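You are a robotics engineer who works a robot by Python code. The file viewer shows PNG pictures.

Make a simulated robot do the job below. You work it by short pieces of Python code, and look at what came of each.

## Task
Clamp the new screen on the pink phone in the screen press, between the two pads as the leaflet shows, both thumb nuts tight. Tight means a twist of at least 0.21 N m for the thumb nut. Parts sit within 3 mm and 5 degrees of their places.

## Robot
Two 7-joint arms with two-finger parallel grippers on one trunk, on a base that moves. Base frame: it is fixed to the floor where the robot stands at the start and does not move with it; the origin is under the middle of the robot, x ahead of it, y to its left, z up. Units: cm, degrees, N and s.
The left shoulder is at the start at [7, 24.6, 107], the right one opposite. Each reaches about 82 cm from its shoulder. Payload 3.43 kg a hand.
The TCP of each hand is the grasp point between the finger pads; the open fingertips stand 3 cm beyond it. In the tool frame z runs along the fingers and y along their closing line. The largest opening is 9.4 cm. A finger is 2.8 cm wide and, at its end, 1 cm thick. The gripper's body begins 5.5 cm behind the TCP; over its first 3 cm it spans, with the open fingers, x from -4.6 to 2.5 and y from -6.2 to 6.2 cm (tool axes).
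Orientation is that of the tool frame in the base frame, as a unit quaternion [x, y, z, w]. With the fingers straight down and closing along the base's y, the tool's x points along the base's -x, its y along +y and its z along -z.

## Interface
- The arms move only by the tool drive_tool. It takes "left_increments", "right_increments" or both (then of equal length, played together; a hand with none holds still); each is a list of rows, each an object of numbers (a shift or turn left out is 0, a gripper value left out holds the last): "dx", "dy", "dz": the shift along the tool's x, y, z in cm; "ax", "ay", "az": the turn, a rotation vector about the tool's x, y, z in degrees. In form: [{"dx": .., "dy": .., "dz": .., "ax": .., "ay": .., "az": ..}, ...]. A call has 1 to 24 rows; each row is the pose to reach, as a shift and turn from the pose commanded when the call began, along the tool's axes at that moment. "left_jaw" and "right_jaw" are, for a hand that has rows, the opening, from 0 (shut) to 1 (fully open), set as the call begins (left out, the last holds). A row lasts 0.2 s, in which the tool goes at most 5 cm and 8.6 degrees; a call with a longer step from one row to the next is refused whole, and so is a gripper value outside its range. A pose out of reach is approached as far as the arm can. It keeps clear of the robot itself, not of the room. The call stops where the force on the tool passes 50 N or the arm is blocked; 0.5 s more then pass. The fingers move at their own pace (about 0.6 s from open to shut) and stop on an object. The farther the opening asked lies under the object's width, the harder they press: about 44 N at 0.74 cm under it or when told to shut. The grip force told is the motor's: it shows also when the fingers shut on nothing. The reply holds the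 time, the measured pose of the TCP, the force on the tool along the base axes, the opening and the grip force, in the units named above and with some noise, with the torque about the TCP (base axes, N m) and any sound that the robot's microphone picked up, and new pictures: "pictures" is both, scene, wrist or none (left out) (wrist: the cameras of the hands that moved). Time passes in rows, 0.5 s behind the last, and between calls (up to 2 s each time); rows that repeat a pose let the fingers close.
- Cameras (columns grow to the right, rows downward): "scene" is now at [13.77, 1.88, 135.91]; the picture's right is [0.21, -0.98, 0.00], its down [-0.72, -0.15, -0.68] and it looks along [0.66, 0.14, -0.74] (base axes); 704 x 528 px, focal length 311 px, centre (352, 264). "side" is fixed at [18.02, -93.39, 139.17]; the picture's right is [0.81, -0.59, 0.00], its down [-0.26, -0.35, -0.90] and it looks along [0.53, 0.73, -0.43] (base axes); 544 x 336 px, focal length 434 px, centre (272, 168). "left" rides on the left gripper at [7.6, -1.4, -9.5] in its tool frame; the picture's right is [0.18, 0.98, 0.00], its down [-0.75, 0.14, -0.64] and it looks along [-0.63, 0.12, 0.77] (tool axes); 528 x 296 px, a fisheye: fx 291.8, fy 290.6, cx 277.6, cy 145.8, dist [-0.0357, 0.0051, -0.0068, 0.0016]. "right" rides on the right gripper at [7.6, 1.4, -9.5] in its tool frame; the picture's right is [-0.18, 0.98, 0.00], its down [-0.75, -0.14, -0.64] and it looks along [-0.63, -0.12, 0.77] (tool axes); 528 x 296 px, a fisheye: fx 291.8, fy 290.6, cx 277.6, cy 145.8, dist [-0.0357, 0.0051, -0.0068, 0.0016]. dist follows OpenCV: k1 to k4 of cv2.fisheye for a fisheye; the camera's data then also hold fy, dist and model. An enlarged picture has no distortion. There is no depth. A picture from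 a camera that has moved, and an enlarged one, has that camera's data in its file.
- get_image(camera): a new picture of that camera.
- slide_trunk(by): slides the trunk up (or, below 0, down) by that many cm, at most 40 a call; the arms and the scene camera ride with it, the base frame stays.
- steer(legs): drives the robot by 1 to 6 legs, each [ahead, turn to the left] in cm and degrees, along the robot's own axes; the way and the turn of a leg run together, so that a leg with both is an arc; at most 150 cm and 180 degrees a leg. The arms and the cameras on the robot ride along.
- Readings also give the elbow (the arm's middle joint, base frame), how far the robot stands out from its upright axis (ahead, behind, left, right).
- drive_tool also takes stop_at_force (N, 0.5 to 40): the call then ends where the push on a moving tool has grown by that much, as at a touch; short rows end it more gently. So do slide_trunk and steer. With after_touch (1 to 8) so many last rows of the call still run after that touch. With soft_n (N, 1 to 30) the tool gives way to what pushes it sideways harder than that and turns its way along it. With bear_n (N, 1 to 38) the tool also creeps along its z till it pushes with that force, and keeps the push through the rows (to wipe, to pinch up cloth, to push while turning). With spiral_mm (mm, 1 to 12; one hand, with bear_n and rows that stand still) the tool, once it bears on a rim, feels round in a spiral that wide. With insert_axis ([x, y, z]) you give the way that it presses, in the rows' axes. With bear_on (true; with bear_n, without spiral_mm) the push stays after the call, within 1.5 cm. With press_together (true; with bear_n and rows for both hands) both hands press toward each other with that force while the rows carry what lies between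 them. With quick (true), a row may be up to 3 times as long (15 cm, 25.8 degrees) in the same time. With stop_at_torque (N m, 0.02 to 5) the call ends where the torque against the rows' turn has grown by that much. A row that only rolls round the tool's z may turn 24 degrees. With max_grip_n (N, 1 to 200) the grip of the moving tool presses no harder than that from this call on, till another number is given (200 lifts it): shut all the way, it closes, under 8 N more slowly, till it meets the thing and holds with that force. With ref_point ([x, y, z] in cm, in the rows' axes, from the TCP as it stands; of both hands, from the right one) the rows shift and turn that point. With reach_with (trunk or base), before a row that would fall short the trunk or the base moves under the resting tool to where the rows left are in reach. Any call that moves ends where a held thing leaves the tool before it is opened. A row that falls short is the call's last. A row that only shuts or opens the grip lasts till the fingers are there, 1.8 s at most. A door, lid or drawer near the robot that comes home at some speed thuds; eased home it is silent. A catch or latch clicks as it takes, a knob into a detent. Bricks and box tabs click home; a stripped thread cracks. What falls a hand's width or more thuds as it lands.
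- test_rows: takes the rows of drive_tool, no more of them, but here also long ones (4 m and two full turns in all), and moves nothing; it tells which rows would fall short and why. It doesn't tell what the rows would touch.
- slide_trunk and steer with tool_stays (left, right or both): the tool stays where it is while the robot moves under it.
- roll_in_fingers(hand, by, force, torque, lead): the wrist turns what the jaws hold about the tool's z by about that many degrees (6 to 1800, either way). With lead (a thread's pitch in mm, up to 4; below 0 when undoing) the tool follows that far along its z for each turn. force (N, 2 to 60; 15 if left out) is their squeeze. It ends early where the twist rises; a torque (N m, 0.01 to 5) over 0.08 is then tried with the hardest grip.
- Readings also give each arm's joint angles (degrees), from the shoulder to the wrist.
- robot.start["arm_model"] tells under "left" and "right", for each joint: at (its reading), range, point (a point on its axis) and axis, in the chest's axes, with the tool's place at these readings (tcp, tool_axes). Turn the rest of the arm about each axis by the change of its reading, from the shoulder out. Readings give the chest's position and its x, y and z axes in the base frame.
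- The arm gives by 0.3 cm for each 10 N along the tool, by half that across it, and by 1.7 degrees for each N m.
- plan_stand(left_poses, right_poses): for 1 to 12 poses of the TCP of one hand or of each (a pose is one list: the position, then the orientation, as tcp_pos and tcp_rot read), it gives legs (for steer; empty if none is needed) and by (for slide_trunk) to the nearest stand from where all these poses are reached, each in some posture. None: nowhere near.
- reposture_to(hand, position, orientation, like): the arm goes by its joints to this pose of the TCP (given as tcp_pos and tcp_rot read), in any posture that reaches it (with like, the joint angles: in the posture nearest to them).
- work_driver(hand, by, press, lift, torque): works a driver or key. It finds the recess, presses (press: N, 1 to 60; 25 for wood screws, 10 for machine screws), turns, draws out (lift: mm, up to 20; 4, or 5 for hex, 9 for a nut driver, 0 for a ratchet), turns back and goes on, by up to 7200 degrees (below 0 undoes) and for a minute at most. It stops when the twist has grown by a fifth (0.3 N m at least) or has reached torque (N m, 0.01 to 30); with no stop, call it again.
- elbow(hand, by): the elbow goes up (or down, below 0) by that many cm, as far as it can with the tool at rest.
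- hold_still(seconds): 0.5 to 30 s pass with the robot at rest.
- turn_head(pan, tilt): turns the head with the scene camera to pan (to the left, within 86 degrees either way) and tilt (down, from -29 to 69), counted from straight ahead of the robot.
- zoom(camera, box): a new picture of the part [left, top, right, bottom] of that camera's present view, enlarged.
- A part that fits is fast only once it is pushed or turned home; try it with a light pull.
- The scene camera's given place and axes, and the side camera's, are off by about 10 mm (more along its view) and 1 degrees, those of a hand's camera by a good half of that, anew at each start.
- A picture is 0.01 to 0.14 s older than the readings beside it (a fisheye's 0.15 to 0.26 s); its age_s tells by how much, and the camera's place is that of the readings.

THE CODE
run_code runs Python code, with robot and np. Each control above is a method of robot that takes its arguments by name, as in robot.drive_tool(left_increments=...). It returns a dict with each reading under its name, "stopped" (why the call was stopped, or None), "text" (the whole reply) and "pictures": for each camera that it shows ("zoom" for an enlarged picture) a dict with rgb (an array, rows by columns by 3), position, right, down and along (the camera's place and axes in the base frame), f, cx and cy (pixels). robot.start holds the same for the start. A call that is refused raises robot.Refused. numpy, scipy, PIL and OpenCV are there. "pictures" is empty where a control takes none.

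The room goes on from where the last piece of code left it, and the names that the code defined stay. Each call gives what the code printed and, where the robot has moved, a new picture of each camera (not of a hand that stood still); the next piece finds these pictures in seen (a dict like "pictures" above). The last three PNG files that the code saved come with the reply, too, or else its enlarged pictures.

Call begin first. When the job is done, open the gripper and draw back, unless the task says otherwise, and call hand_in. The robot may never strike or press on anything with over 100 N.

Request:
begin()

```text
The code runs in /workdir/runs/start0.
clock: 0.0
left_tcp_pos: [43.68, 39.13, 112.53]
left_tcp_rot: [0.0, 1.0, 0.001, 0.0]
left_force: [-0.2, 0.5, 0.5]
left_wrist_torque: [0.01, 0.02, 0.0]
left_gripper_width: 9.39
left_finger_force: 0.1
left_joint angles: [169.6, -7.1, -29.9, 95.4, 40.0, -94.7, -2.4]
left_elbow: [14.74, 22.41, 135.14]
right_tcp_pos: [35.87, -2.67, 116.8]
right_tcp_rot: [0.0, 1.0, 0.0, 0.0]
right_force: [0.0, 0.2, -0.2]
right_wrist_torque: [-0.02, 0.03, -0.01]
right_gripper_width: 9.38
right_finger_force: 0.1
right_joint angles: [145.7, 22.7, 78.1, 95.9, 101.1, 119.2, -149.7]
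right_elbow: [23.32, -32.98, 130.07]
trunk travel left (down, up): [-65.0, 19.0]
robot x, y, heading: [-0.17, 0.31, 0.1]
stands out: [48.3, 27.2, 45.4, 39.8]
chest position: [-0.08, -0.04, 106.98]
chest axes: [[1.0, 0.0, -0.0001], [0.0, 1.0, -0.0001], [0.0001, 0.0001, 1.0]]
head pan, tilt: [12.1, 47.4]
at 0 s; pictures: scene, right, left, side
```

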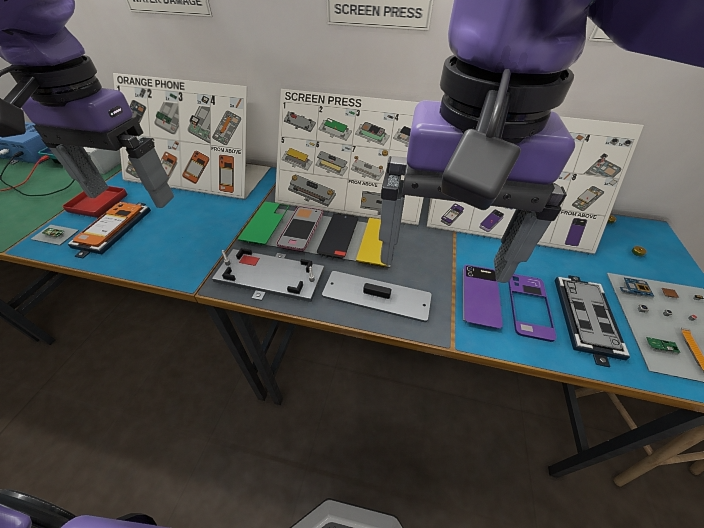

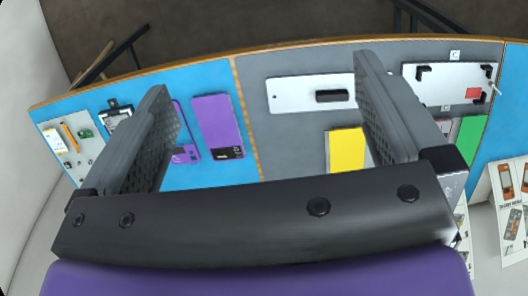

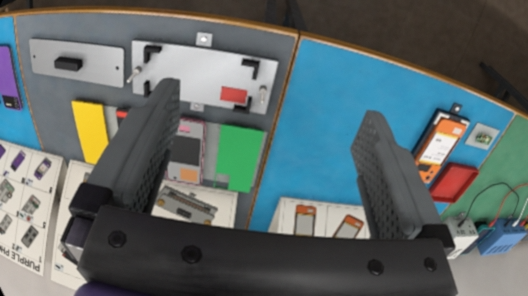

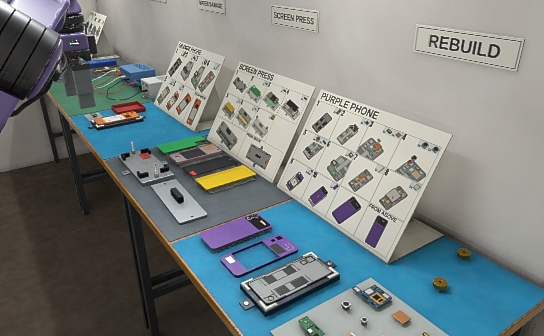

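```python
from PIL import Image
import json
print({k:(v if k!='pictures' else None) for k,v in robot.start.items() if k!='text'})
def save(p,name): Image.fromarray(p['rgb']).save(name)
r=robot.zoom(camera='scene',box=[270,80,430,220]); save(r['pictures']['zoom'],'a.png')
r=robot.zoom(camera='scene',box=[200,190,440,330]); save(r['pictures']['zoom'],'b.png')
r=robot.zoom(camera='side',box=[200,55,320,185]); save(r['pictures']['zoom'],'c.png')
print({k:(v if k!='rgb' else v.shape) for k,v in r['pictures']['zoom'].items()})
```

```text
{'stopped': None, 'clock': 0.0, 'left_tcp_pos': [43.68, 39.13, 112.53], 'left_tcp_rot': [0.0, 1.0, 0.001, 0.0], 'left_force': [-0.2, 0.5, 0.5], 'left_wrist_torque': [0.01, 0.02, 0.0], 'left_gripper_width': 9.39, 'left_finger_force': 0.1, 'left_joint angles': [169.6, -7.1, -29.9, 95.4, 40.0, -94.7, -2.4], 'left_elbow': [14.74, 22.41, 135.14], 'right_tcp_pos': [35.87, -2.67, 116.8], 'right_tcp_rot': [0.0, 1.0, 0.0, 0.0], 'right_force': [0.0, 0.2, -0.2], 'right_wrist_torque': [-0.02, 0.03, -0.01], 'right_gripper_width': 9.38, 'right_finger_force': 0.1, 'right_joint angles': [145.7, 22.7, 78.1, 95.9, 101.1, 119.2, -149.7], 'right_elbow': [23.32, -32.98, 130.07], 'trunk travel left (down, up)': [-65.0, 19.0], 'robot x, y, heading': [-0.17, 0.31, 0.1], 'stands out': [48.3, 27.2, 45.4, 39.8], 'chest position': [-0.08, -0.04, 106.98], 'chest axes': [[1.0, 0.0, -0.0001], [0.0, 1.0, -0.0001], [0.0001, 0.0001, 1.0]], 'head pan, tilt': [12.1, 47.4], 'pictures': None, 'arm_model': {'left': {'at': [169.6, -7.12, -29.9, 95.43, 40.03, -94.74, -2.39], 'range': [[-66.0, 170.0], [-23.0, 147.0], [-147.0, 147.0], [2.0, 144.0], [-164.0, 164.0], [-164.0, 164.0], [-172.0, 172.0]], 'point': [[6.99, 17.7, 0.01], [6.99, 24.62, 0.01], [8.54, 23.54, 8.49], [14.73, 22.5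, 27.98], [24.53, 27.67, 28.83], [43.7, 39.13, 24.57], [43.7, 39.13, 19.07]], 'axis': [[0.0, -1.0, -0.0001], [-0.9836, 0.0, 0.1804], [-0.179, 0.124, -0.976], [-0.471, 0.8602, 0.1957], [-0.843, -0.5042, 0.1874], [0.0354, -0.8653, 0.5001], [-0.0008, -0.0001, 1.0]], 'slides': [False, False, False, False, False, False, False], 'tcp': [43.71, 39.14, 5.57], 'tool_axes': [[-1.0, 0.0003, -0.0008], [0.0003, 1.0, 0.0001], [0.0008, 0.0001, -1.0]]}, 'right': {'at': [145.73, 22.69, 78.11, 95.91, 101.14, 119.22, -149.66], 'range': [[-66.0, 170.0], [-23.0, 147.0], [-147.0, 147.0], [2.0, 144.0], [-164.0, 164.0], [-164.0, 164.0], [-172.0, 172.0]], 'point': [[6.99, -17.71, 0.01], [6.99, -24.64, 0.01], [11.5, -27.99, 6.63], [23.16, -33.13, 22.67], [28.31, -23.95, 26.22], [35.76, -2.62, 28.87], [35.76, -2.62, 23.37]], 'axis': [[0.0, -1.0, -0.0001], [0.8265, 0.0, -0.563], [0.5194, -0.3857, 0.7625], [-0.764, 0.1901, 0.6166], [0.3273, 0.9377, 0.1163], [-0.4366, 0.7478, -0.5002], [0.0006, 0.0003, -1.0]], 'slides': [False, False, False, False, False, False, False], 'tcp': [35.77, -2.62, 9.87], 'tool_axes': [[-1.0, 0.0008, -0.0006], [0.0008, 1.0, 0.0003], [0.0006, 0.0003, -1.0]]}}}
{'position': array([ 18.02, -93.39, 139.17]), 'right': array([ 0.808 , -0.5892,  0.    ]), 'down': array([-0.2563, -0.3515, -0.9004]), 'along': array([ 0.5305,  0.7275, -0.435 ]), 'f': 1121.6, 'cx': 303.0, 'cy': 292.1, 'age_s': 0.066, 'rgb': (336, 544, 3)}
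at 0 s; pictures: a.png, b.png, c.png
```

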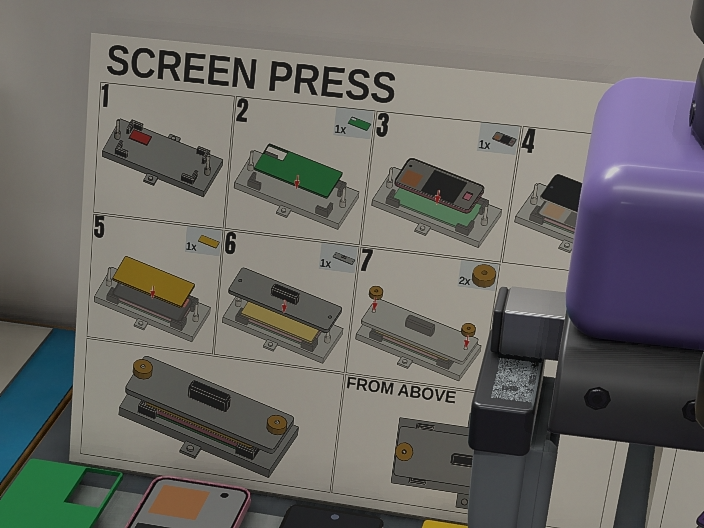

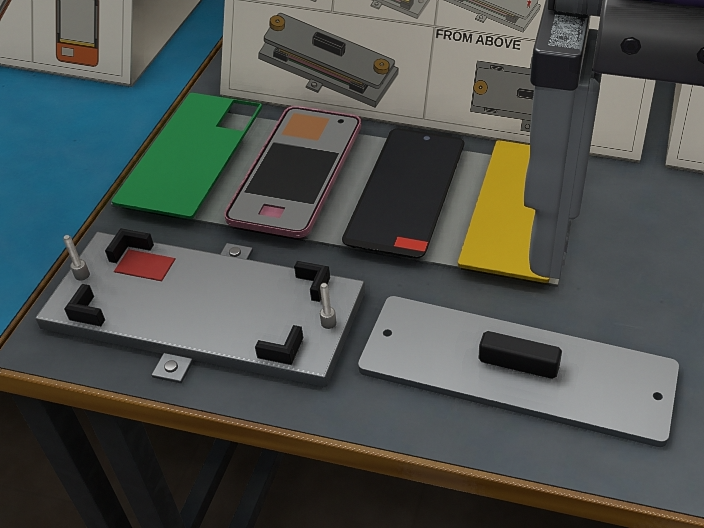

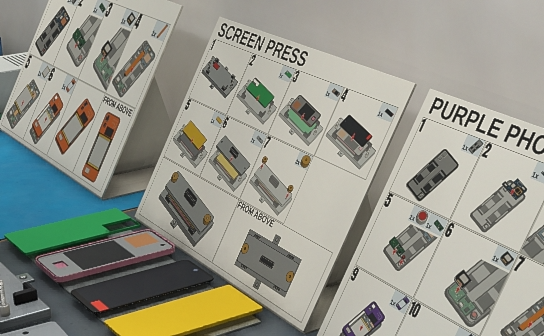

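```python
from scipy.spatial.transform import Rotation as Rot
import cv2
S={'last':robot.start}
def upd(r):
    S['last']=r
    for k,v in r.items():
        if k not in('pictures','text'): S[k]=v
    return r
upd(robot.start)
def pose(h): return np.array(S[h+'_tcp_pos']),Rot.from_quat(S[h+'_tcp_rot'])
def brief(r,h=None):
    for hh in ([h] if h else ['left','right']):
        if hh+'_tcp_pos' in r:
            print(hh,'pos',r[hh+'_tcp_pos'],'rot',r[hh+'_tcp_rot'],'F',r[hh+'_force'],'T',r[hh+'_wrist_torque'],'w',r[hh+'_gripper_width'],'g',r[hh+'_finger_force'])
    print('stopped:',r.get('stopped'),'clock',r.get('clock'))
def mkrows(p0,R0,p1,R1,step=4.0,astep=7.5,n=None):
    d=R0.inv().apply(np.array(p1)-p0); rv=np.degrees((R0.inv()*R1).as_rotvec())
    if n is None: n=max(1,int(np.ceil(max(np.linalg.norm(d)/step,np.linalg.norm(rv)/astep))))
    rows=[]
    for i in range(1,n+1):
        t=i/n
        rows.append(dict(dx=d[0]*t,dy=d[1]*t,dz=d[2]*t,ax=rv[0]*t,ay=rv[1]*t,az=rv[2]*t))
    return rows
p,R=pose('right')
rows=mkrows(p,R,p+np.array([-4,-28,0]),R)
r=upd(robot.drive_tool(right_increments=rows)); print(r['text'])
r=robot.zoom(camera='scene',box=[275,85,365,155]); save(r['pictures']['zoom'],'a.png')
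r=robot.zoom(camera='scene',box=[350,90,440,160]); save(r['pictures']['zoom'],'b.png')
r=robot.zoom(camera='scene',box=[270,130,440,235]); save(r['pictures']['zoom'],'c.png')
```

```text
clock: 1.9
left_tcp_pos: [43.72, 39.18, 112.48]
left_tcp_rot: [0.0, 1.0, 0.001, 0.0]
left_force: [0.2, 0.3, -0.1]
left_wrist_torque: [0.02, 0.01, 0.03]
left_gripper_width: 9.39
left_finger_force: 0.1
left_joint angles: [169.5, -7.1, -29.9, 95.5, 40.0, -94.6, -2.5]
left_elbow: [14.85, 22.58, 135.08]
right_tcp_pos: [33.14, -21.39, 116.63]
right_tcp_rot: [0.004, 1.0, 0.004, 0.002]
right_force: [-0.3, 0.9, -0.4]
right_wrist_torque: [0.01, 0.0, 0.01]
right_gripper_width: 9.38
right_finger_force: 0.0
right_joint angles: [165.2, 54.1, 58.7, 114.7, 92.3, 131.0, -172.1]
right_elbow: [13.5, -46.66, 124.96]
right hand out of reach, approached as far as the arm can: row 6 (row 6: joint 7 at its end (1 is at the shoulder); short by 2.2 cm and 1.0 degrees)
right joints allow a turn about the tool's z of: [340.0, 0.0]
trunk travel left (down, up): [-65.0, 19.0]
robot x, y, heading: [-0.17, 0.31, 0.1]
stands out: [48.4, 27.2, 45.4, 54.2]
chest position: [0.0, 0.13, 107.05]
chest axes: [[1.0, 0.0001, -0.0004], [-0.0001, 1.0, -0.0004], [0.0004, 0.0004, 1.0]]
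head pan, tilt: [12.1, 47.4]
at 2 s; pictures: scene, right, side, a.png, b.png, c.png
```

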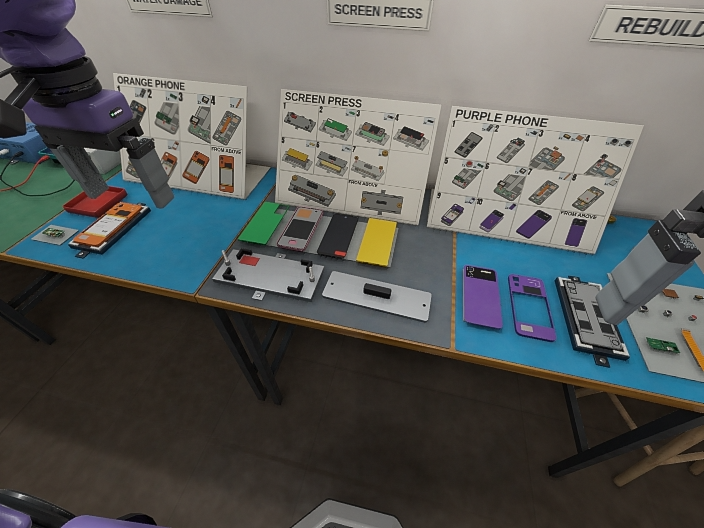

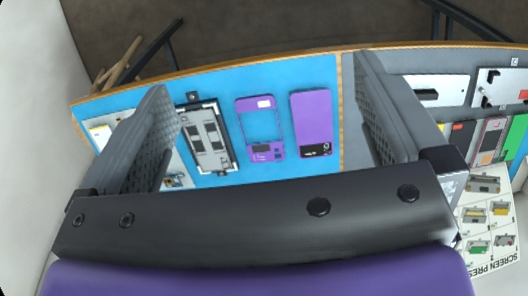

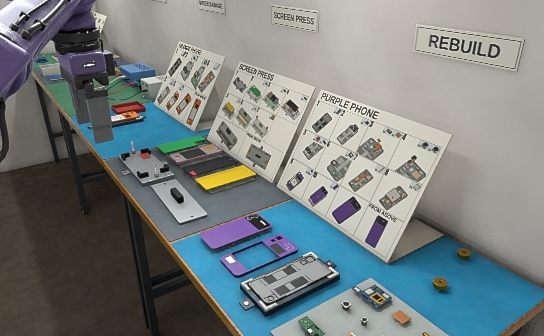

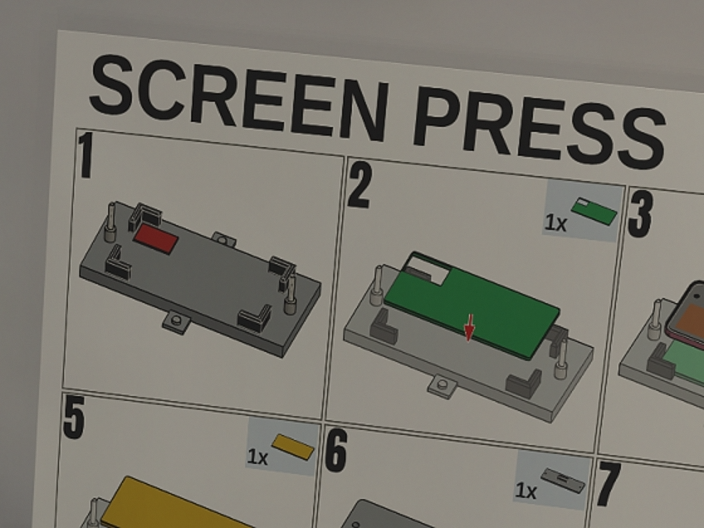

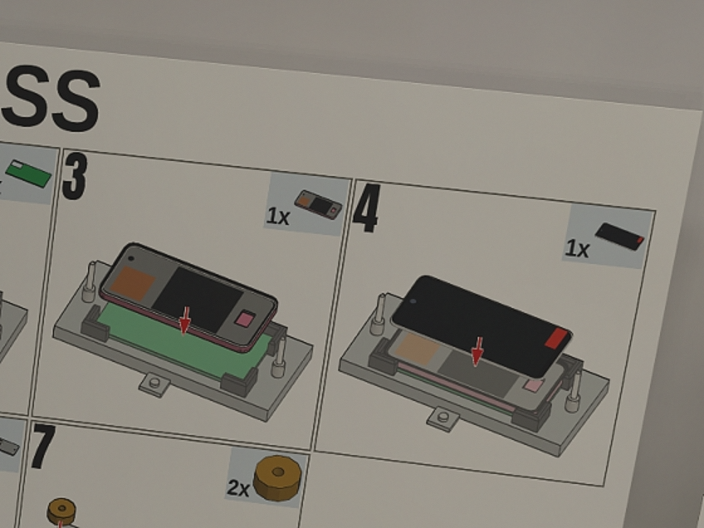

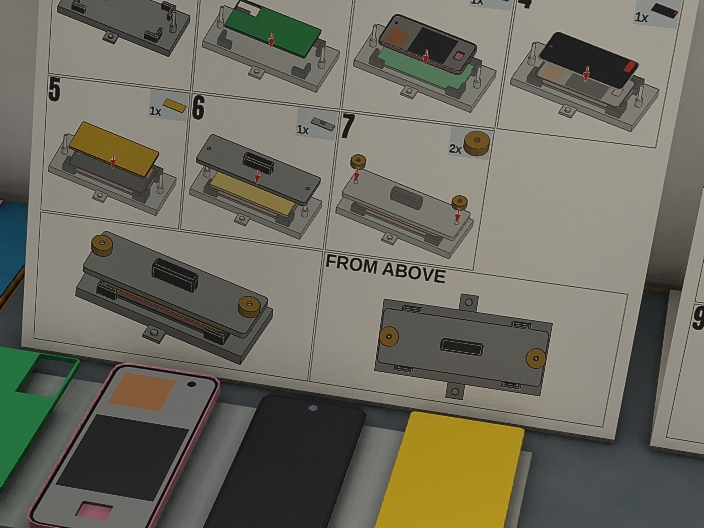

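```python
def ray(c,u,v):
    if c.get('dist') is not None and c.get('model','')!='pinhole' and 'dist' in c:
        K=np.array([[c['f'],0,c['cx']],[0,c.get('fy',c['f']),c['cy']],[0,0,1.]])
        x,y=cv2.fisheye.undistortPoints(np.array([[[u,v]]],float),K,np.array(c['dist'],float))[0,0]
    else:
        x=(u-c['cx'])/c['f']; y=(v-c['cy'])/c.get('fy',c['f'])
    d=x*np.array(c['right'])+y*np.array(c['down'])+np.array(c['along'])
    return np.array(c['position'],float),d/np.linalg.norm(d)
def onz(c,u,v,z):
    o,d=ray(c,u,v); return o+d*(z-o[2])/d[2]
def tri(obs):
    A=np.zeros((3,3));b=np.zeros(3);rs=[]
    for c,u,v in obs:
        o,d=ray(c,u,v);M=np.eye(3)-np.outer(d,d);A+=M;b+=M@o;rs.append((o,M))
    p=np.linalg.solve(A,b)
    return p,[float(np.linalg.norm(M@(p-o))) for o,M in rs]
def proj(c,P):
    d=np.array(P,float)-np.array(c['position']);x=d@np.array(c['right']);y=d@np.array(c['down']);z=d@np.array(c['along'])
    if 'dist' in c and c['dist'] is not None:
        K=np.array([[c['f'],0,c['cx']],[0,c.get('fy',c['f']),c['cy']],[0,0,1.]])
        return cv2.fisheye.distortPoints(np.array([[[x/z,y/z]]]),K,np.array(c['dist'],float))[0,0]
    return np.array([c['cx']+c['f']*x/z,c['cy']+c.get('fy',c['f'])*y/z])
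Z={}
def zoom(cam,box,name):
    r=robot.zoom(camera=cam,box=box); p=r['pictures']['zoom']; Z[name]=p; save(p,name+'.png'); return p
zoom('scene',[205,235,335,315],'s1');zoom('side',[110,125,210,195],'d1');zoom('side',[140,130,270,235],'d2')
print({k:(v if k!='rgb' else v.shape) for k,v in seen['right'].items()})
```

```text
{'position': array([ 25.74, -19.99, 126.32]), 'right': array([0.1936, 0.981 , 0.0107]), 'down': array([ 0.7501, -0.155 ,  0.6429]), 'along': array([ 0.6324, -0.1165, -0.7659]), 'f': 291.8, 'cx': 277.6, 'cy': 145.8, 'fy': 290.6, 'dist': array([-0.0357,  0.0051, -0.0068,  0.0016]), 'model': 'fisheye', 'age_s': 0.248, 'rgb': (296, 528, 3)}
at 2 s; pictures: s1.png, d1.png, d2.png
```

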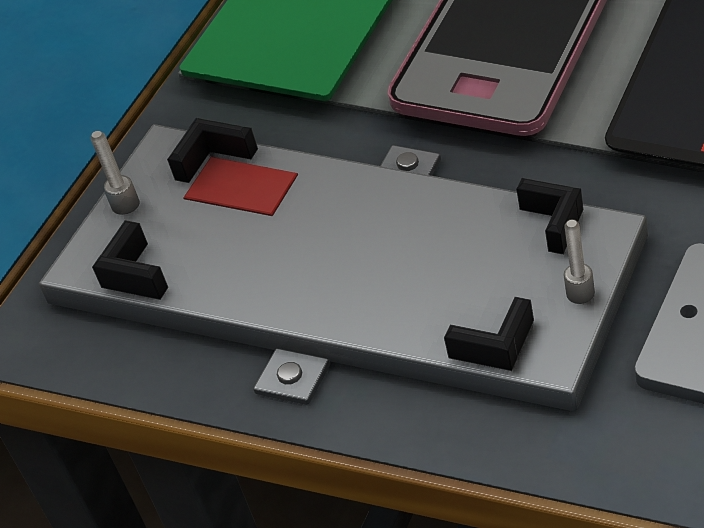

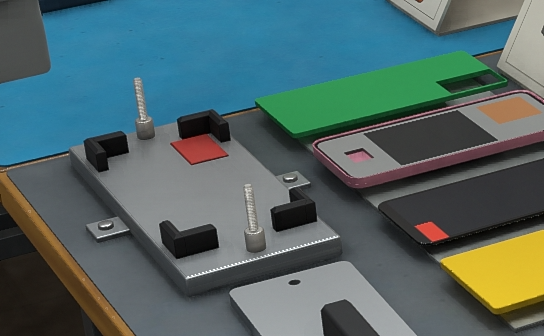

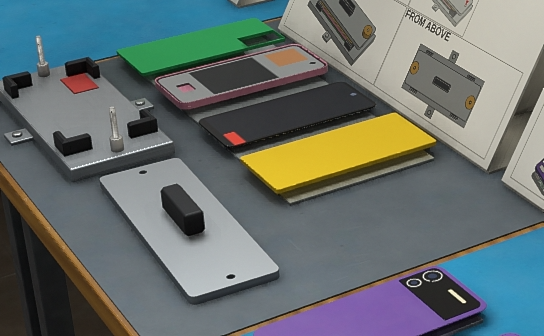

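```python
s1,d1,d2=Z['s1'],Z['d1'],Z['d2']
for n,a,b in [('studL top',(98,134),(138,79)),('studR top',(572,223),(248,185)),('near screw',(289,371),(106,225)),('far screw',(407,159),(289,176)),('base NR top',(574,393),(187,278)),('base FR top',(646,215),(340,238)),('base NL',(41,285),(69,150)),('green NR',(329,94),(295,133)),('green NL',(181,70),(256,101)),('hole',(689,311),(294,282))]:
    print(n,*[np.round(x,2) for x in tri([(s1,*a),(d1,*b)])])
zoom('side',[420,235,490,300],'n1'); zoom('scene',[560,190,704,300],'n2'); zoom('scene',[230,190,440,330],'s2')
```

```text
studL top [59.18 43.11 83.6 ] [0.5 0.5]
studR top [58.09 20.86 84.15] [0.54 0.54]
near screw [52.22 32.18 78.56] [0.63 0.63]
far screw [64.86 31.68 78.82] [0.55 0.55]
base NR top [52.96 19.59 79.71] [0.7 0.7]
base FR top [63.04 19.34 79.65] [0.54 0.54]
base NL [54.05 44.66 78.93] [0.57 0.57]
green NR [67.55 36.61 79.58] [0.54 0.54]
green NL [68.   44.74 79.15] [0.52 0.52]
hole [58.42 16.13 79.26] [0.61 0.61]
at 2 s; pictures: n1.png, n2.png, s2.png
```

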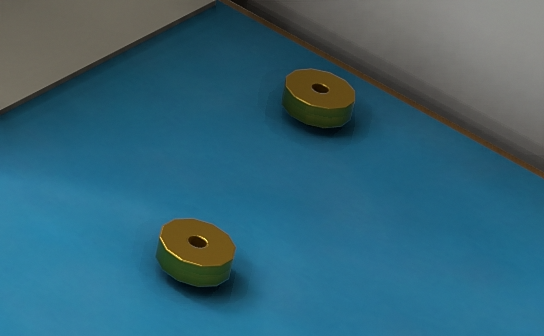

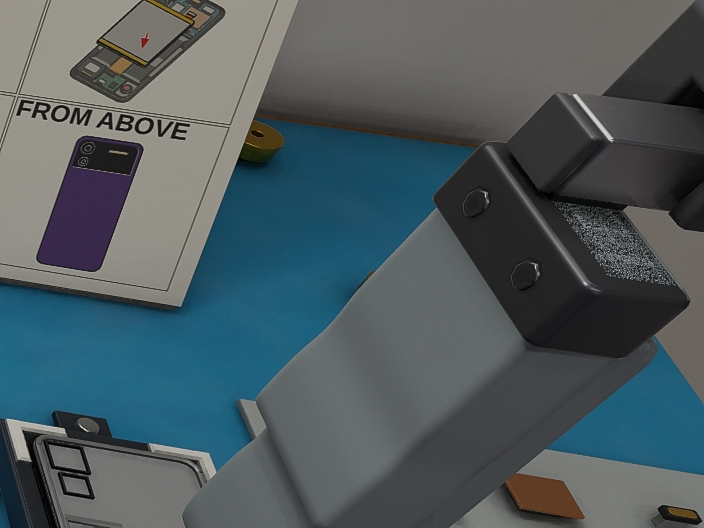

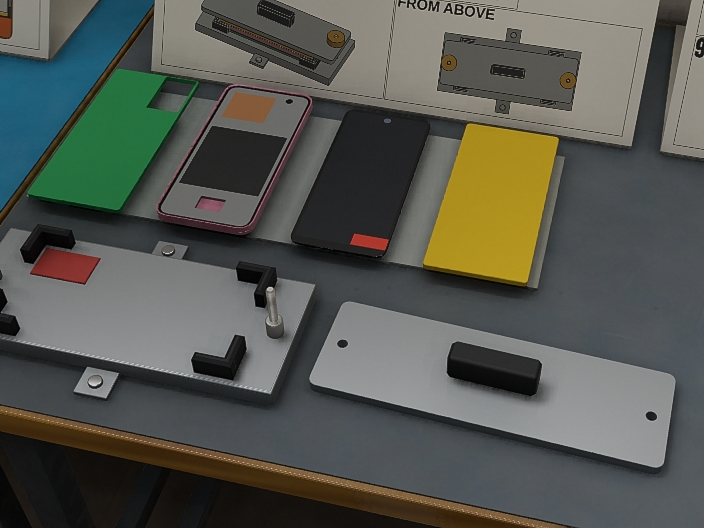

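```python
s2=Z['s2']
for n,pts in dict(green=[(28,194),(120,208),(199,80),(115,68)],phone=[(157,215),(249,230),(314,94),(227,83)],screen=[(290,243),(386,256),(432,118),(346,108)],yellow=[(424,265),(529,280),(560,133),(467,122)],plate=[(308,386),(663,467),(677,374),(344,300)]).items():
    P=np.array([onz(s2,*q,79.6 if n!='plate' else 78.8) for q in pts]);print(n,np.round(P[:,:2],1).tolist(),P.mean(0).round(1))
for q in [(320,88),(198,241)]: print(onz(Z['n1'],*q,79.2).round(1))
print(tri([(Z['n1'],320,88),(Z['n2'],257,133)]))
def Rdown(yaw): return Rot.from_euler('z',yaw,degrees=True)*Rot.from_quat([0,1,0,0])
def P7(p,R): return list(map(float,p))+list(map(float,R.as_quat()))
poses=[P7([76,41,82],Rdown(0)),P7([76,41,92],Rdown(0)),P7([75,9,82],Rdown(0)),P7([75,9,92],Rdown(0)),P7([58,32,82],Rdown(90)),P7([58,32,95],Rdown(90)),P7([58,5,82],Rdown(90)),P7([59,43,86],Rdown(0)),P7([58,21,86],Rdown(0))]
print(robot.plan_stand(left_poses=poses))
r=upd(robot.turn_head(pan=0,tilt=69)); save(r['pictures']['scene'],'a.png')
r=upd(robot.turn_head(pan=12,tilt=47))
```

```text
green [[66.9, 44.1], [66.9, 36.4], [83.8, 36.0], [83.9, 44.0]] [75.4 40.1 79.6]
phone [[66.8, 33.3], [66.7, 25.8], [84.0, 25.4], [83.9, 33.4]] [75.4 29.5 79.6]
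screen [[66.0, 22.3], [66.2, 14.9], [82.9, 14.7], [82.7, 22.2]] [74.5 18.5 79.6]
yellow [[65.9, 11.9], [66.0, 4.1], [83.2, 3.7], [83.0, 11.7]] [74.5  7.8 79.6]
plate [[53.9, 17.5], [52.5, -6.4], [60.2, -7.0], [62.0, 17.1]] [57.1  5.3 78.8]
[100.6 -54.2  79.2]
[ 87.5 -57.1  79.2]
(array([ 97.49768572, -55.46901649,  80.49088674]), [0.7715956371857012, 0.7715956371856875])
{'stopped': None, 'text': 'legs: [[22.5, 0.0]]\nby: 0.0', 'legs': [[22.5, 0.0]], 'by': 0.0, 'pictures': {}}
at 4 s; pictures: scene, side, a.png
```

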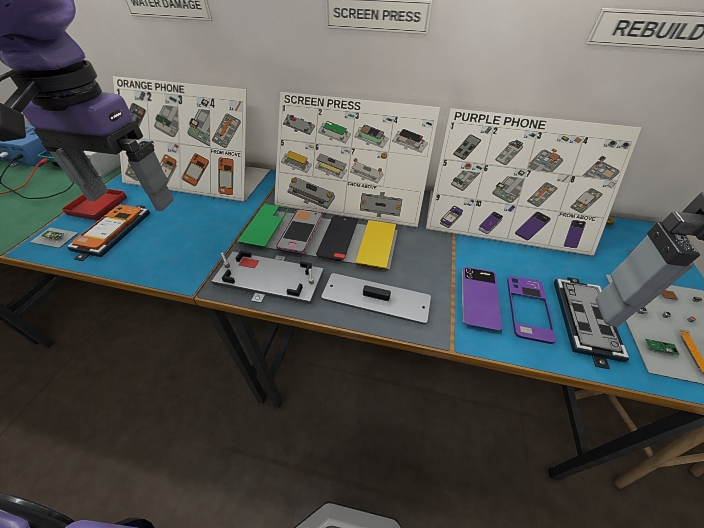

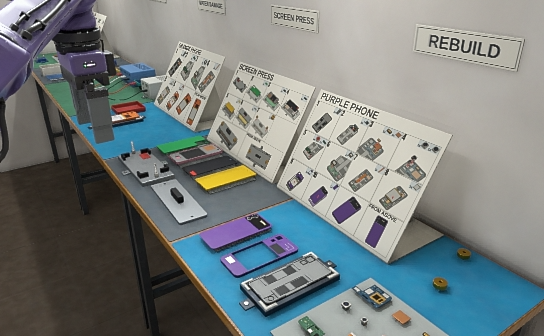

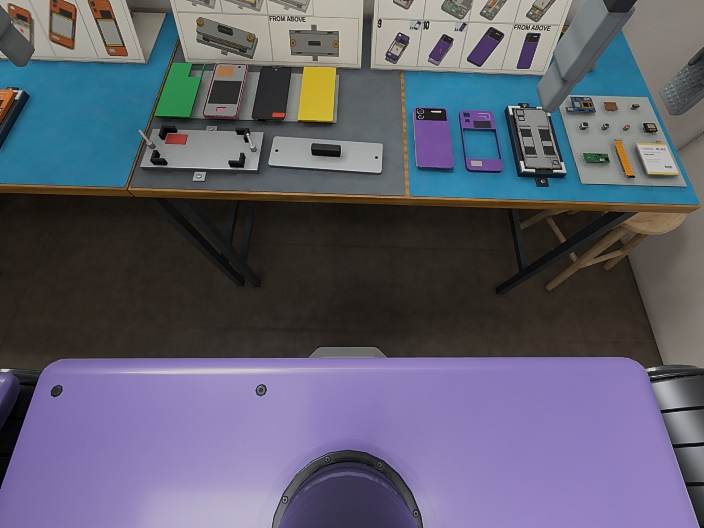

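```python
for yaw in [0,-30,-60,-90,30,60,90]:
    poses=[P7([99,-55,81.5],Rdown(yaw)),P7([99,-55,95],Rdown(yaw)),P7([86,-57,81.5],Rdown(yaw)),P7([86,-57,95],Rdown(yaw))]
    print(yaw,robot.plan_stand(right_poses=poses)['text'].replace('\n',' '))
sc=seen['scene'];sd=seen['side']
for n,a,b in [('purple leaflet TR',(641,127),(463,127)),('purple BR',(596,256),(387,267)),('purple TL',(450,109),(316,87)),('press TL',(279,92),(239,62)),('press TR',(439,107),(308,84)),('press BR',(417,226),(273,181))]:
    print(n,*[np.round(x,1) for x in tri([(sc,*a),(sd,*b)])])
for q in [(544,272),(480,248),(440,222)]: print(onz(sd,*q,78).round(1))
r=upd(robot.turn_head(pan=-40,tilt=45))
```

```text
0 legs: [[0.0, -18.4], [47.43, 0.0], [0.0, 18.4]] by: 0.0
-30 legs: [[0.0, -18.4], [47.43, 0.0], [0.0, 18.4]] by: 0.0
-60 legs: [[0.0, -18.4], [47.43, 0.0], [0.0, 18.4]] by: 0.0
-90 legs: [[0.0, -18.4], [47.43, 0.0], [0.0, 18.4]] by: 0.0
30 legs: [[0.0, -18.4], [47.43, 0.0], [0.0, 18.4]] by: 0.0
60 legs: [[0.0, -18.4], [47.43, 0.0], [0.0, 18.4]] by: 0.0
90 legs: [[0.0, -18.4], [47.43, 0.0], [0.0, 18.4]] by: 0.0
purple leaflet TR [ 98.8 -48.6 106.4] [1.6 1.6]
purple BR [ 81.5 -47.8  79.4] [0.4 0.4]
purple TL [ 97.3  -5.2 106.5] [0.6 0.6]
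press TL [101.3  41.1 105.4] [0.1 0.1]
press TR [ 96.7  -2.4 106.9] [0.5 0.5]
press BR [84.5 -2.1 79.6] [0.8 0.8]
[109.7 -67.6  78. ]
[106.6 -54.7  78. ]
[108.8 -42.4  78. ]
at 6 s; pictures: scene, side
```

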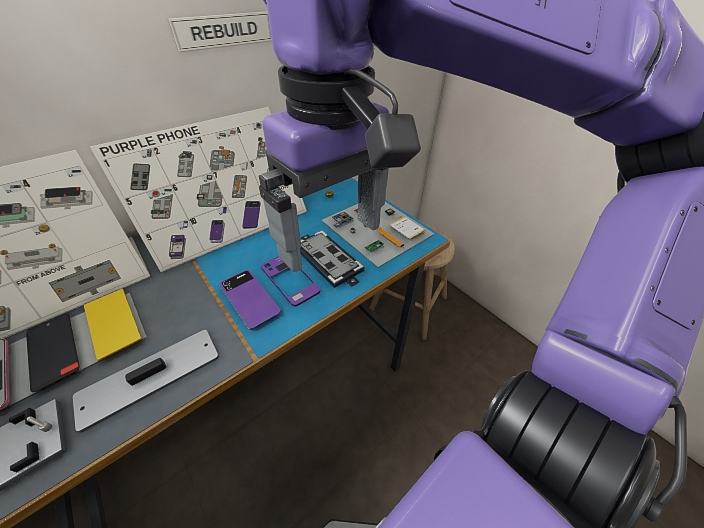

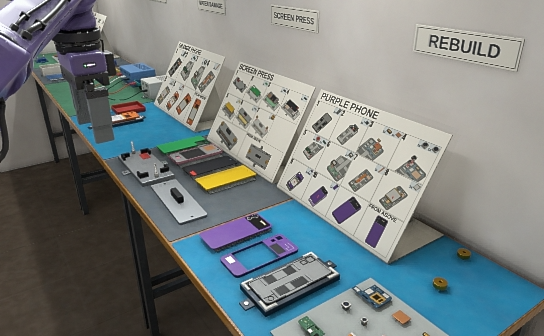

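```python
CMD={}
def go(h,p1,R1,step=4.0,astep=7.5,n=None,jaw=None,hold=0,quiet=False,**kw):
    p0,R0=CMD.get(h) or pose(h)
    rows=mkrows(p0,R0,p1,R1,step,astep,n)
    if len(rows)+hold>24:
        k=20/len(rows)
        pm=p0+(np.array(p1)-p0)*k; Rm=R0*Rot.from_rotvec((R0.inv()*R1).as_rotvec()*k)
        r=go(h,pm,Rm,step,astep,None,jaw,0,True,**kw)
        if r['stopped'] or 'out of reach' in r['text']: print(r['text']); return r
        return go(h,p1,R1,step,astep,None,None,hold,quiet,**kw)
    rows+= [rows[-1]]*hold
    a={h+'_increments':rows}
    if jaw is not None: a[h+'_jaw']=jaw
    r=upd(robot.drive_tool(**a,**kw))
    if r['stopped'] or 'out of reach' in r['text']:
        CMD.pop(h,None)
    else: CMD[h]=(np.array(p1,float),R1)
    if not quiet: brief(r,h)
    extra(r)
    return r
KN=('clock','left_','right_','trunk travel','robot x','stands out','chest','head pan')
def extra(r):
    for l in r['text'].split('\n'):
        if not l.startswith(KN) and 'joints allow' not in l: print('  >>',l)
r=go('right',[46,-15,114],Rdown(-90))
r=go('right',[46,-10,114],Rdown(-175))
print(r['text'])
```

```text
right pos [45.83, -15.04, 114.21] rot [0.708, 0.706, -0.002, 0.001] F [0.2, 0.0, 1.2] T [0.0, -0.02, 0.0] w 9.38 g 0.1
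stopped: None clock 8.9
right pos [45.71, -10.03, 114.18] rot [0.999, 0.041, -0.001, 0.001] F [0.7, 0.4, 0.0] T [0.02, 0.01, 0.03] w 9.38 g 0.1
stopped: None clock 11.9
clock: 11.9
left_tcp_pos: [43.69, 39.14, 112.52]
left_tcp_rot: [0.0, 1.0, 0.001, 0.0]
left_force: [-0.7, 0.3, 0.2]
left_wrist_torque: [0.02, 0.02, 0.02]
left_gripper_width: 9.39
left_finger_force: 0.1
left_joint angles: [169.5, -7.1, -29.9, 95.6, 40.0, -94.5, -2.5]
left_elbow: [14.77, 22.52, 135.1]
right_tcp_pos: [45.71, -10.03, 114.18]
right_tcp_rot: [0.999, 0.041, -0.001, 0.001]
right_force: [0.7, 0.4, 0.0]
right_wrist_torque: [0.02, 0.01, 0.03]
right_gripper_width: 9.38
right_finger_force: 0.1
right_joint angles: [140.6, 27.7, 68.5, 88.5, 92.6, 119.8, 9.4]
right_elbow: [24.78, -35.75, 127.2]
right joints allow a turn about the tool's z of: [160.0, -180.0]
trunk travel left (down, up): [-65.0, 19.0]
robot x, y, heading: [-0.17, 0.31, 0.1]
stands out: [56.2, 27.2, 45.4, 43.3]
chest position: [-0.03, 0.09, 107.07]
chest axes: [[1.0, 0.0, -0.0001], [0.0, 1.0, 0.0], [0.0001, 0.0, 1.0]]
head pan, tilt: [-40.1, 45.1]
at 12 s; pictures: scene, right, side
```

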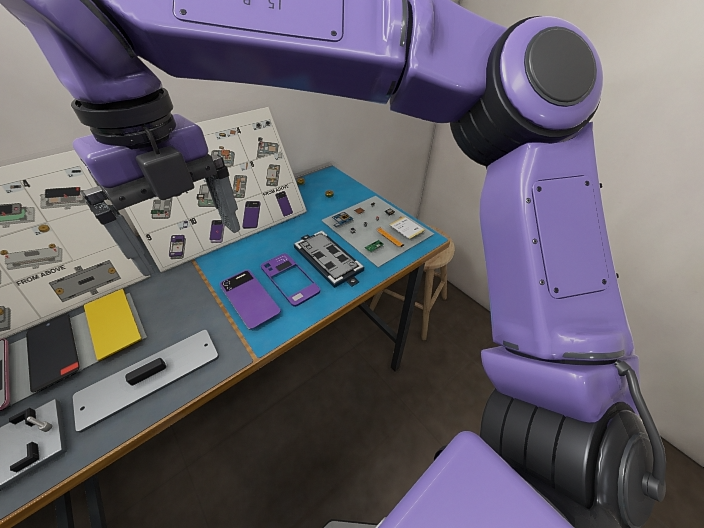

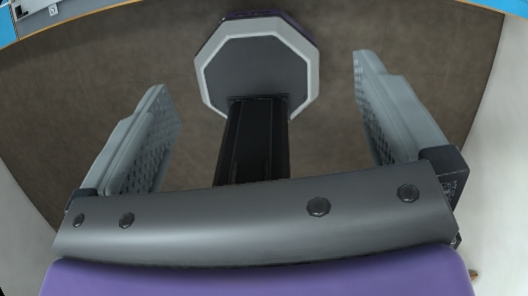

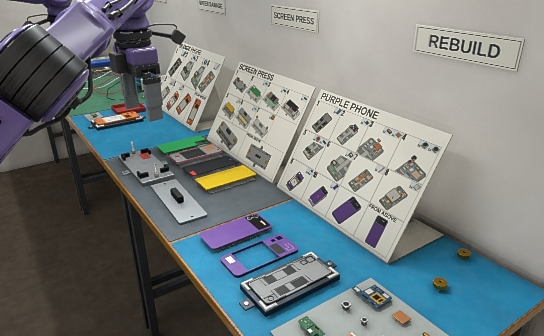

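```python
c=seen['right']
print([onz(c,*q,z).round(1) for q,z in [((258,97),25),((255,12),15),((194,60),25),((320,55),25)]])
r=go('right',[40,-15,116],Rdown(-90),quiet=True)
r=go('right',[38,-15,116],Rdown(-20))
r=upd(robot.turn_head(pan=-10,tilt=55))
r=upd(robot.steer(legs=[[0,-60],[29,0],[0,60]])); CMD.clear()
print(r['text'])
```

```text
[array([-3.6,  2.5, 25. ]), array([28.3, -0.1, 15. ]), array([15.7, 24.1, 25. ]), array([ 12. , -22.3,  25. ])]
right pos [37.85, -14.99, 116.17] rot [0.174, 0.985, 0.0, 0.001] F [-0.3, -1.2, -0.1] T [0.0, -0.01, -0.01] w 9.38 g 0.0
stopped: None clock 17.3
clock: 26.1
left_tcp_pos: [57.66, 15.23, 112.51]
left_tcp_rot: [-0.015, 1.0, 0.0, 0.0]
left_force: [0.4, -0.3, 0.4]
left_wrist_torque: [0.0, 0.07, 0.02]
left_gripper_width: 9.39
left_finger_force: 0.1
left_joint angles: [169.6, -7.1, -29.8, 95.6, 39.9, -94.5, -2.4]
left_elbow: [29.45, -2.27, 135.05]
right_tcp_pos: [53.35, -39.16, 116.24]
right_tcp_rot: [0.159, 0.987, 0.0, 0.001]
right_force: [-0.6, -0.5, 0.8]
right_wrist_torque: [-0.03, -0.01, 0.03]
right_gripper_width: 9.38
right_finger_force: 0.1
right_joint angles: [149.4, 42.2, 70.3, 105.2, 91.9, 126.3, -144.7]
right_elbow: [35.96, -66.71, 126.95]
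trunk travel left (down, up): [-65.1, 18.9]
robot x, y, heading: [14.95, -25.35, 1.6]
stands out: [48.3, 27.2, 45.3, 49.4]
chest position: [15.07, -25.06, 107.1]
chest axes: [[0.9996, 0.0296, -0.0001], [-0.0296, 0.9996, 0.0005], [0.0001, -0.0005, 1.0]]
head pan, tilt: [-10.1, 54.9]
at 26 s; pictures: scene, right, left, side
```

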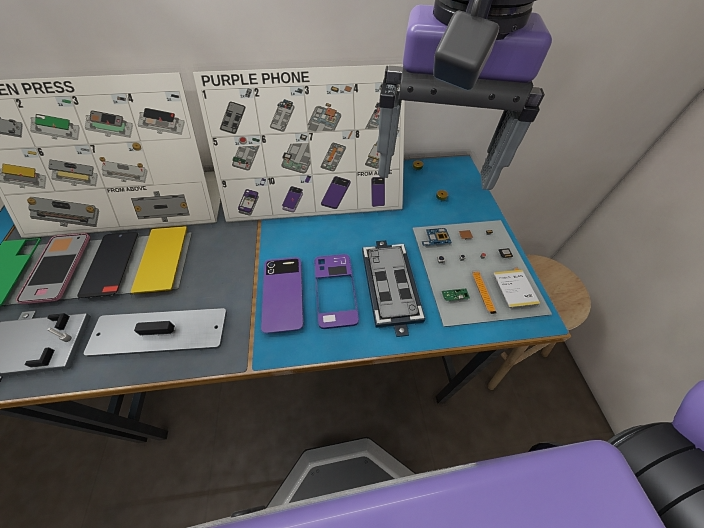

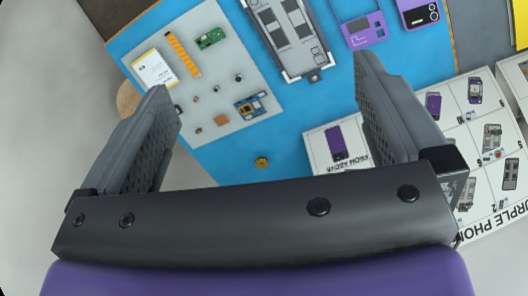

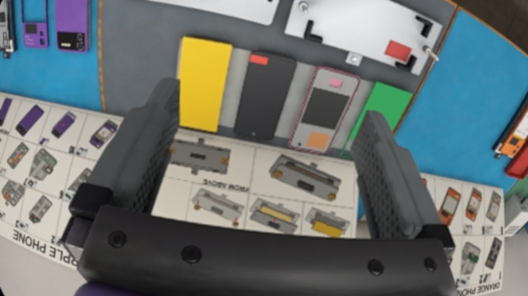

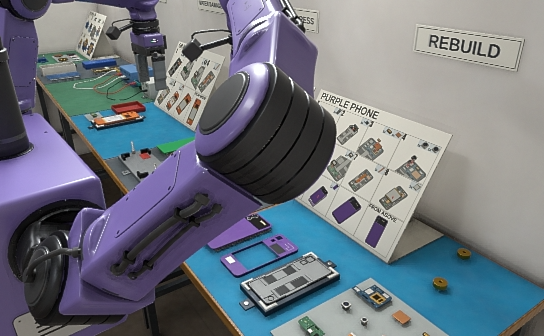

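```python
print(tri([(seen['scene'],610,442),(seen['side'],92,176)]))
print(tri([(seen['scene'],418,163),(seen['side'],464,252)]),tri([(seen['scene'],442,194),(seen['side'],440,282),(seen['right'],262,162)]))
print(tri([(seen['scene'],402,209),(seen['side'],387,267),(seen['right'],303,132)]))
r=upd(robot.steer(legs=[[13,0]])); CMD.clear(); brief(r); print(r['robot x, y, heading']); extra(r)
def Rlean(yaw,lean): # lean>0: fingers point forward (toward -tool x)
    return Rdown(yaw)*Rot.from_euler('y',-lean,degrees=True)
print(Rlean(0,30).apply([0,0,1]))
r=go('right',[78,-60,100],Rlean(0,10))
```

```text
(array([ 28.08428045, -41.04199249, 114.67676923]), [0.26575758262809973, 0.2657575826280981])
(array([ 97.97752453, -55.18774868,  80.42670495]), [0.514769864278768, 0.5147698642787683]) (array([ 83.38686392, -58.30745612,  80.97660943]), [0.9589772040264708, 1.2768922510407466, 1.521162751551249])
(array([ 81.20792314, -47.54029144,  79.19003119]), [0.8600131787591366, 0.7699406160588554, 1.2101522727196452])
left pos [70.55, 15.38, 112.58] rot [-0.012, 1.0, 0.0, 0.001] F [-0.2, -0.3, 0.1] T [0.01, -0.01, -0.01] w 9.39 g 0.1
right pos [66.13, -38.87, 116.16] rot [0.162, 0.987, 0.0, 0.001] F [0.1, 0.2, -0.5] T [-0.01, -0.02, 0.01] w 9.38 g 0.0
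stopped: None clock 28.1
[27.9, -24.68, 1.5]
[ 0.5        0.        -0.8660254]
right pos [76.85, -58.16, 101.12] rot [0.023, 0.996, -0.001, 0.085] F [0.0, 0.4, 0.2] T [0.01, -0.02, 0.02] w 9.38 g 0.1
stopped: None clock 30.7
  >> right hand out of reach, approached as far as the arm can: row 8 (row 8: joint 7 at its end (1 is at the shoulder); short by 2.5 cm and 3.0 degrees)
at 31 s; pictures: scene, right, left, side
```

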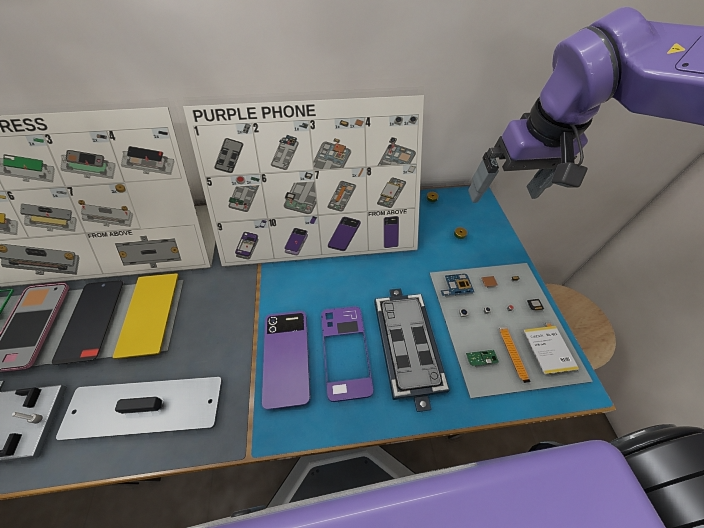

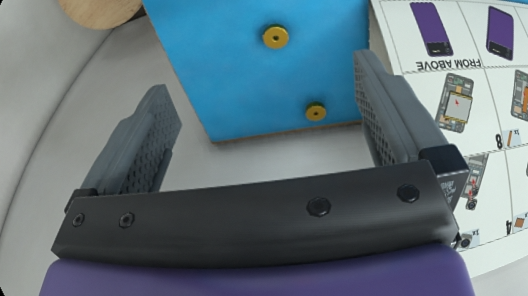

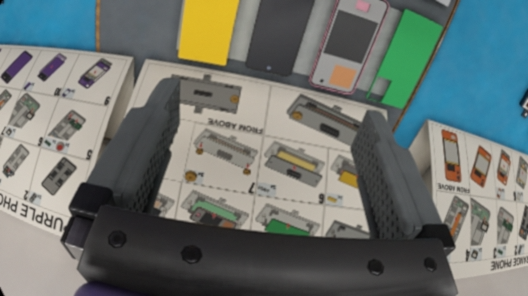

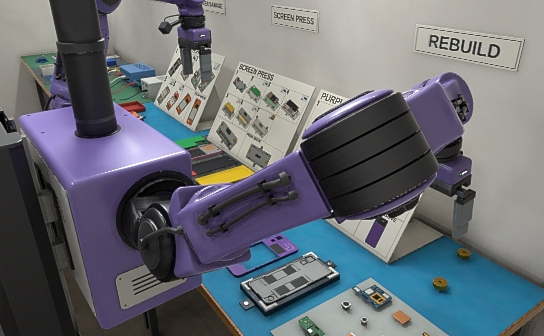

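```python
from scipy.optimize import least_squares
AM=robot.start['arm_model']
def fk(h,q,chest=None,allp=False):
    m=AM[h];R=np.eye(3);t=np.zeros(3);pts=[]
    for i in range(7):
        a=np.array(m['axis'][i]);a=a/np.linalg.norm(a);p=np.array(m['point'][i])
        pts.append(R@p+t)
        Ri=Rot.from_rotvec(a*np.radians(q[i]-m['at'][i])).as_matrix()
        t=R@(p-Ri@p)+t;R=R@Ri
    P=R@np.array(m['tcp'])+t;Rt=R@np.array(m['tool_axes']).T
    cp,ca=chest or (np.array(S['chest position']),np.array(S['chest axes']).T)
    if allp: return [cp+ca@x for x in pts]+[cp+ca@P]
    return cp+ca@P,Rot.from_matrix(ca@Rt)
def ik(h,p,R,q0,chest=None,w=0.002):
    rg=np.array(AM[h]['range'])
    def f(q):
        P,Rr=fk(h,q,chest);return np.r_[P-p,np.degrees((Rr*R.inv()).as_rotvec())*.5,w*(q-q0)]
    s=least_squares(f,np.clip(q0,rg[:,0]+1,rg[:,1]-1),bounds=(rg[:,0],rg[:,1]),max_nfev=60)
    return s.x,np.linalg.norm(s.fun[:6])
for h in ['left','right']:
    print(S[h+'_joint angles'],fk(h,S[h+'_joint angles'])[0].round(2),S[h+'_tcp_pos'])
rng=np.random.default_rng(0)
def iks(h,p,R,n=25,chest=None):
    rg=np.array(AM[h]['range']);out=[]
    for i in range(n):
        q,e=ik(h,np.array(p,float),R,rng.uniform(rg[:,0],rg[:,1]),chest,w=0.0005)
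        if e<0.2:
            mar=np.min(np.minimum(q-rg[:,0],rg[:,1]-q));out.append((mar,q))
    out.sort(key=lambda x:-x[0])
    for mar,q in out: print(round(mar),q.round(0),'elbow',fk(h,q,chest,True)[3].round(0),'wrist',fk(h,q,chest,True)[5].round(0))
iks('right',[98,-55,84],Rlean(25,25))
print()
iks('right',[72,-60,102],Rlean(0,10))
```

```text
[169.6, -7.1, -29.8, 95.6, 39.9, -94.5, -2.4] [ 70.64  15.34 112.57] [70.64, 15.42, 112.57]
[166.8, 51.8, 17.3, 109.4, 96.4, 83.7, -172.4] [ 76.83 -58.14 101.18] [76.85, -58.16, 101.12]
62 [101.  42.  59.  64. -53. -56.   7.] elbow [ 59. -66. 110.] wrist [ 91. -58. 101.]
61 [107.  38.  46.  64. -43. -51.   2.] elbow [ 60. -65. 112.] wrist [ 91. -58. 101.]
60 [109.  37.  43.  64. -40. -49.  -0.] elbow [ 60. -64. 113.] wrist [ 91. -58. 101.]
55 [ 83.  45.  92.  64. -72. -71.  14.] elbow [ 58. -67. 104.] wrist [ 91. -58. 101.]
52 [115.  29.  26.  64. -20. -43. -11.] elbow [ 61. -62. 116.] wrist [ 91. -58. 101.]
48 [117.  25.  18.  64.  -8. -41. -18.] elbow [ 61. -60. 117.] wrist [ 91. -58. 101.]
34 [119.  11.  -2.  64.  30. -41. -38.] elbow [ 62. -54. 118.] wrist [ 91. -58. 101.]
31 [ 70.  43. 116.  64. -82. -81.  16.] elbow [ 58. -66. 100.] wrist [ 91. -58. 101.]
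18 [ 63.  39. 129.  64. -89. -87.  17.] elbow [ 58. -65.  98.] wrist [ 91. -58. 101.]
16 [ 87.  45.  85.  64.  75.  67. 156.] elbow [ 59. -67. 106.] wrist [ 91. -58. 101.]
16 [104.  40.  54.  64. 102.  54. 156.] elbow [ 59. -66. 111.] wrist [ 91. -58. 101.]
15 [101.  42.  59.  64.  97.  56. 157.] elbow [ 59. -66. 110.] wrist [ 91. -58. 101.]
14 [ 61.  38. 133.  64.  37.  89. 144.] elbow [ 58. -65.  97.] wrist [ 91. -58. 101.]
5 [  65.  -18. -125.   64.  -69.  106.   89.] elbow [ 62. -42.  97.] wrist [ 91. -58. 101.]
0 [118.  20.  11.  64. 164.  40. 134.] elbow [ 61. -58. 117.] wrist [ 91. -58. 101.]
0 [  55.   -8. -147.   64. -157. -113.   -9.] elbow [ 61. -46.  93.] wrist [ 91. -58. 101.]
0 [  55.   -8. -147.   64.  -51.  113.   97.] elbow [ 61. -46.  93.] wrist [ 91. -58. 101.]

26 [  92.   83.  111.  118.  -39. -129.   84.] elbow [ 43. -78. 108.] wrist [ 69. -60. 121.]
24 [  82.   82.  123.  118.  -38. -131.   85.] elbow [ 43. -77. 108.] wrist [ 69. -60. 121.]
12 [ -25.  100. -135.  118.  -40. -116.   75.] elbow [ 41. -77. 113.] wrist [ 69. -60. 121.]
5 [ 67.  80. 139. 118.  41. 136. 167.] elbow [ 44. -77. 106.] wrist [ 69. -60. 121.]
0 [ 170.   76.   28.  118.  -40. -110.   71.] elbow [ 40. -77. 115.] wrist [ 69. -60. 121.]
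0 [ 164.  -23.  -35.  118. -159.   68.  113.] elbow [ 45. -39. 133.] wrist [ 69. -60. 121.]
0 [ 170.   76.   28.  118.  -40. -110.   71.] elbow [ 40. -77. 115.] wrist [ 69. -60. 121.]
0 [ 167.  -19.  -31.  118. -164.   65.  119.] elbow [ 44. -41. 134.] wrist [ 69. -60. 121.]
0 [ -14.  102. -147.  118.  -40. -112.   72.] elbow [ 41. -77. 114.] wrist [ 69. -60. 121.]
0 [ 97.  83. 106. 118.  50. 128. 172.] elbow [ 43. -78. 109.] wrist [ 69. -60. 121.]
0 [170. -14. -28. 118.  43. -61. -22.] elbow [ 43. -44. 135.] wrist [ 69. -60. 121.]
0 [  59.   78.  147.  118.  -35. -140.   92.] elbow [ 44. -77. 105.] wrist [ 69. -60. 121.]
0 [170. -14. -28. 118.  43. -61. -22.] elbow [ 43. -44. 135.] wrist [ 69. -60. 121.]
0 [ 164.  -23.  -35.  118. -159.   68.  113.] elbow [ 45. -39. 133.] wrist [ 69. -60. 121.]
0 [ 164.  -23.  -35.  118. -159.   68.  113.] elbow [ 45. -39. 133.] wrist [ 69. -60. 121.]
at 31 s; pictures: none, as the robot has not moved
```

```python
r=go('right',[74,-52,119],Rlean(-10,15))
q0=np.array(S['right_joint angles']);print(q0)
pt=np.array([78,-56,119.]);Rt=Rlean(0,35)
q1,e=ik('right',pt,Rt,np.array([140,40,40,90,-40,-80,10.]));print(q1.round(0),e)
for t in np.linspace(0,1,9): print(fk('right',q0+(q1-q0)*t)[0].round(0))
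```

```text
right pos [73.99, -51.92, 119.02] rot [0.086, 0.988, -0.013, 0.13] F [-0.6, 1.1, -0.1] T [-0.01, -0.01, -0.01] w 9.38 g 0.0
stopped: None clock 32.2
[ 160.4   51.3   53.9   98.6   78.4  121.8 -172.8]
[170.  61.  44. 106. -44. -96.  66.] 0.0012163103870901169
[ 74. -52. 119.]
[ 83. -56. 125.]
[ 87. -56. 134.]
[ 87. -52. 141.]
[ 84. -45. 143.]
[ 80. -40. 139.]
[ 78. -40. 131.]
[ 78. -46. 123.]
[ 78. -56. 119.]
at 32 s; pictures: scene, right, side
```

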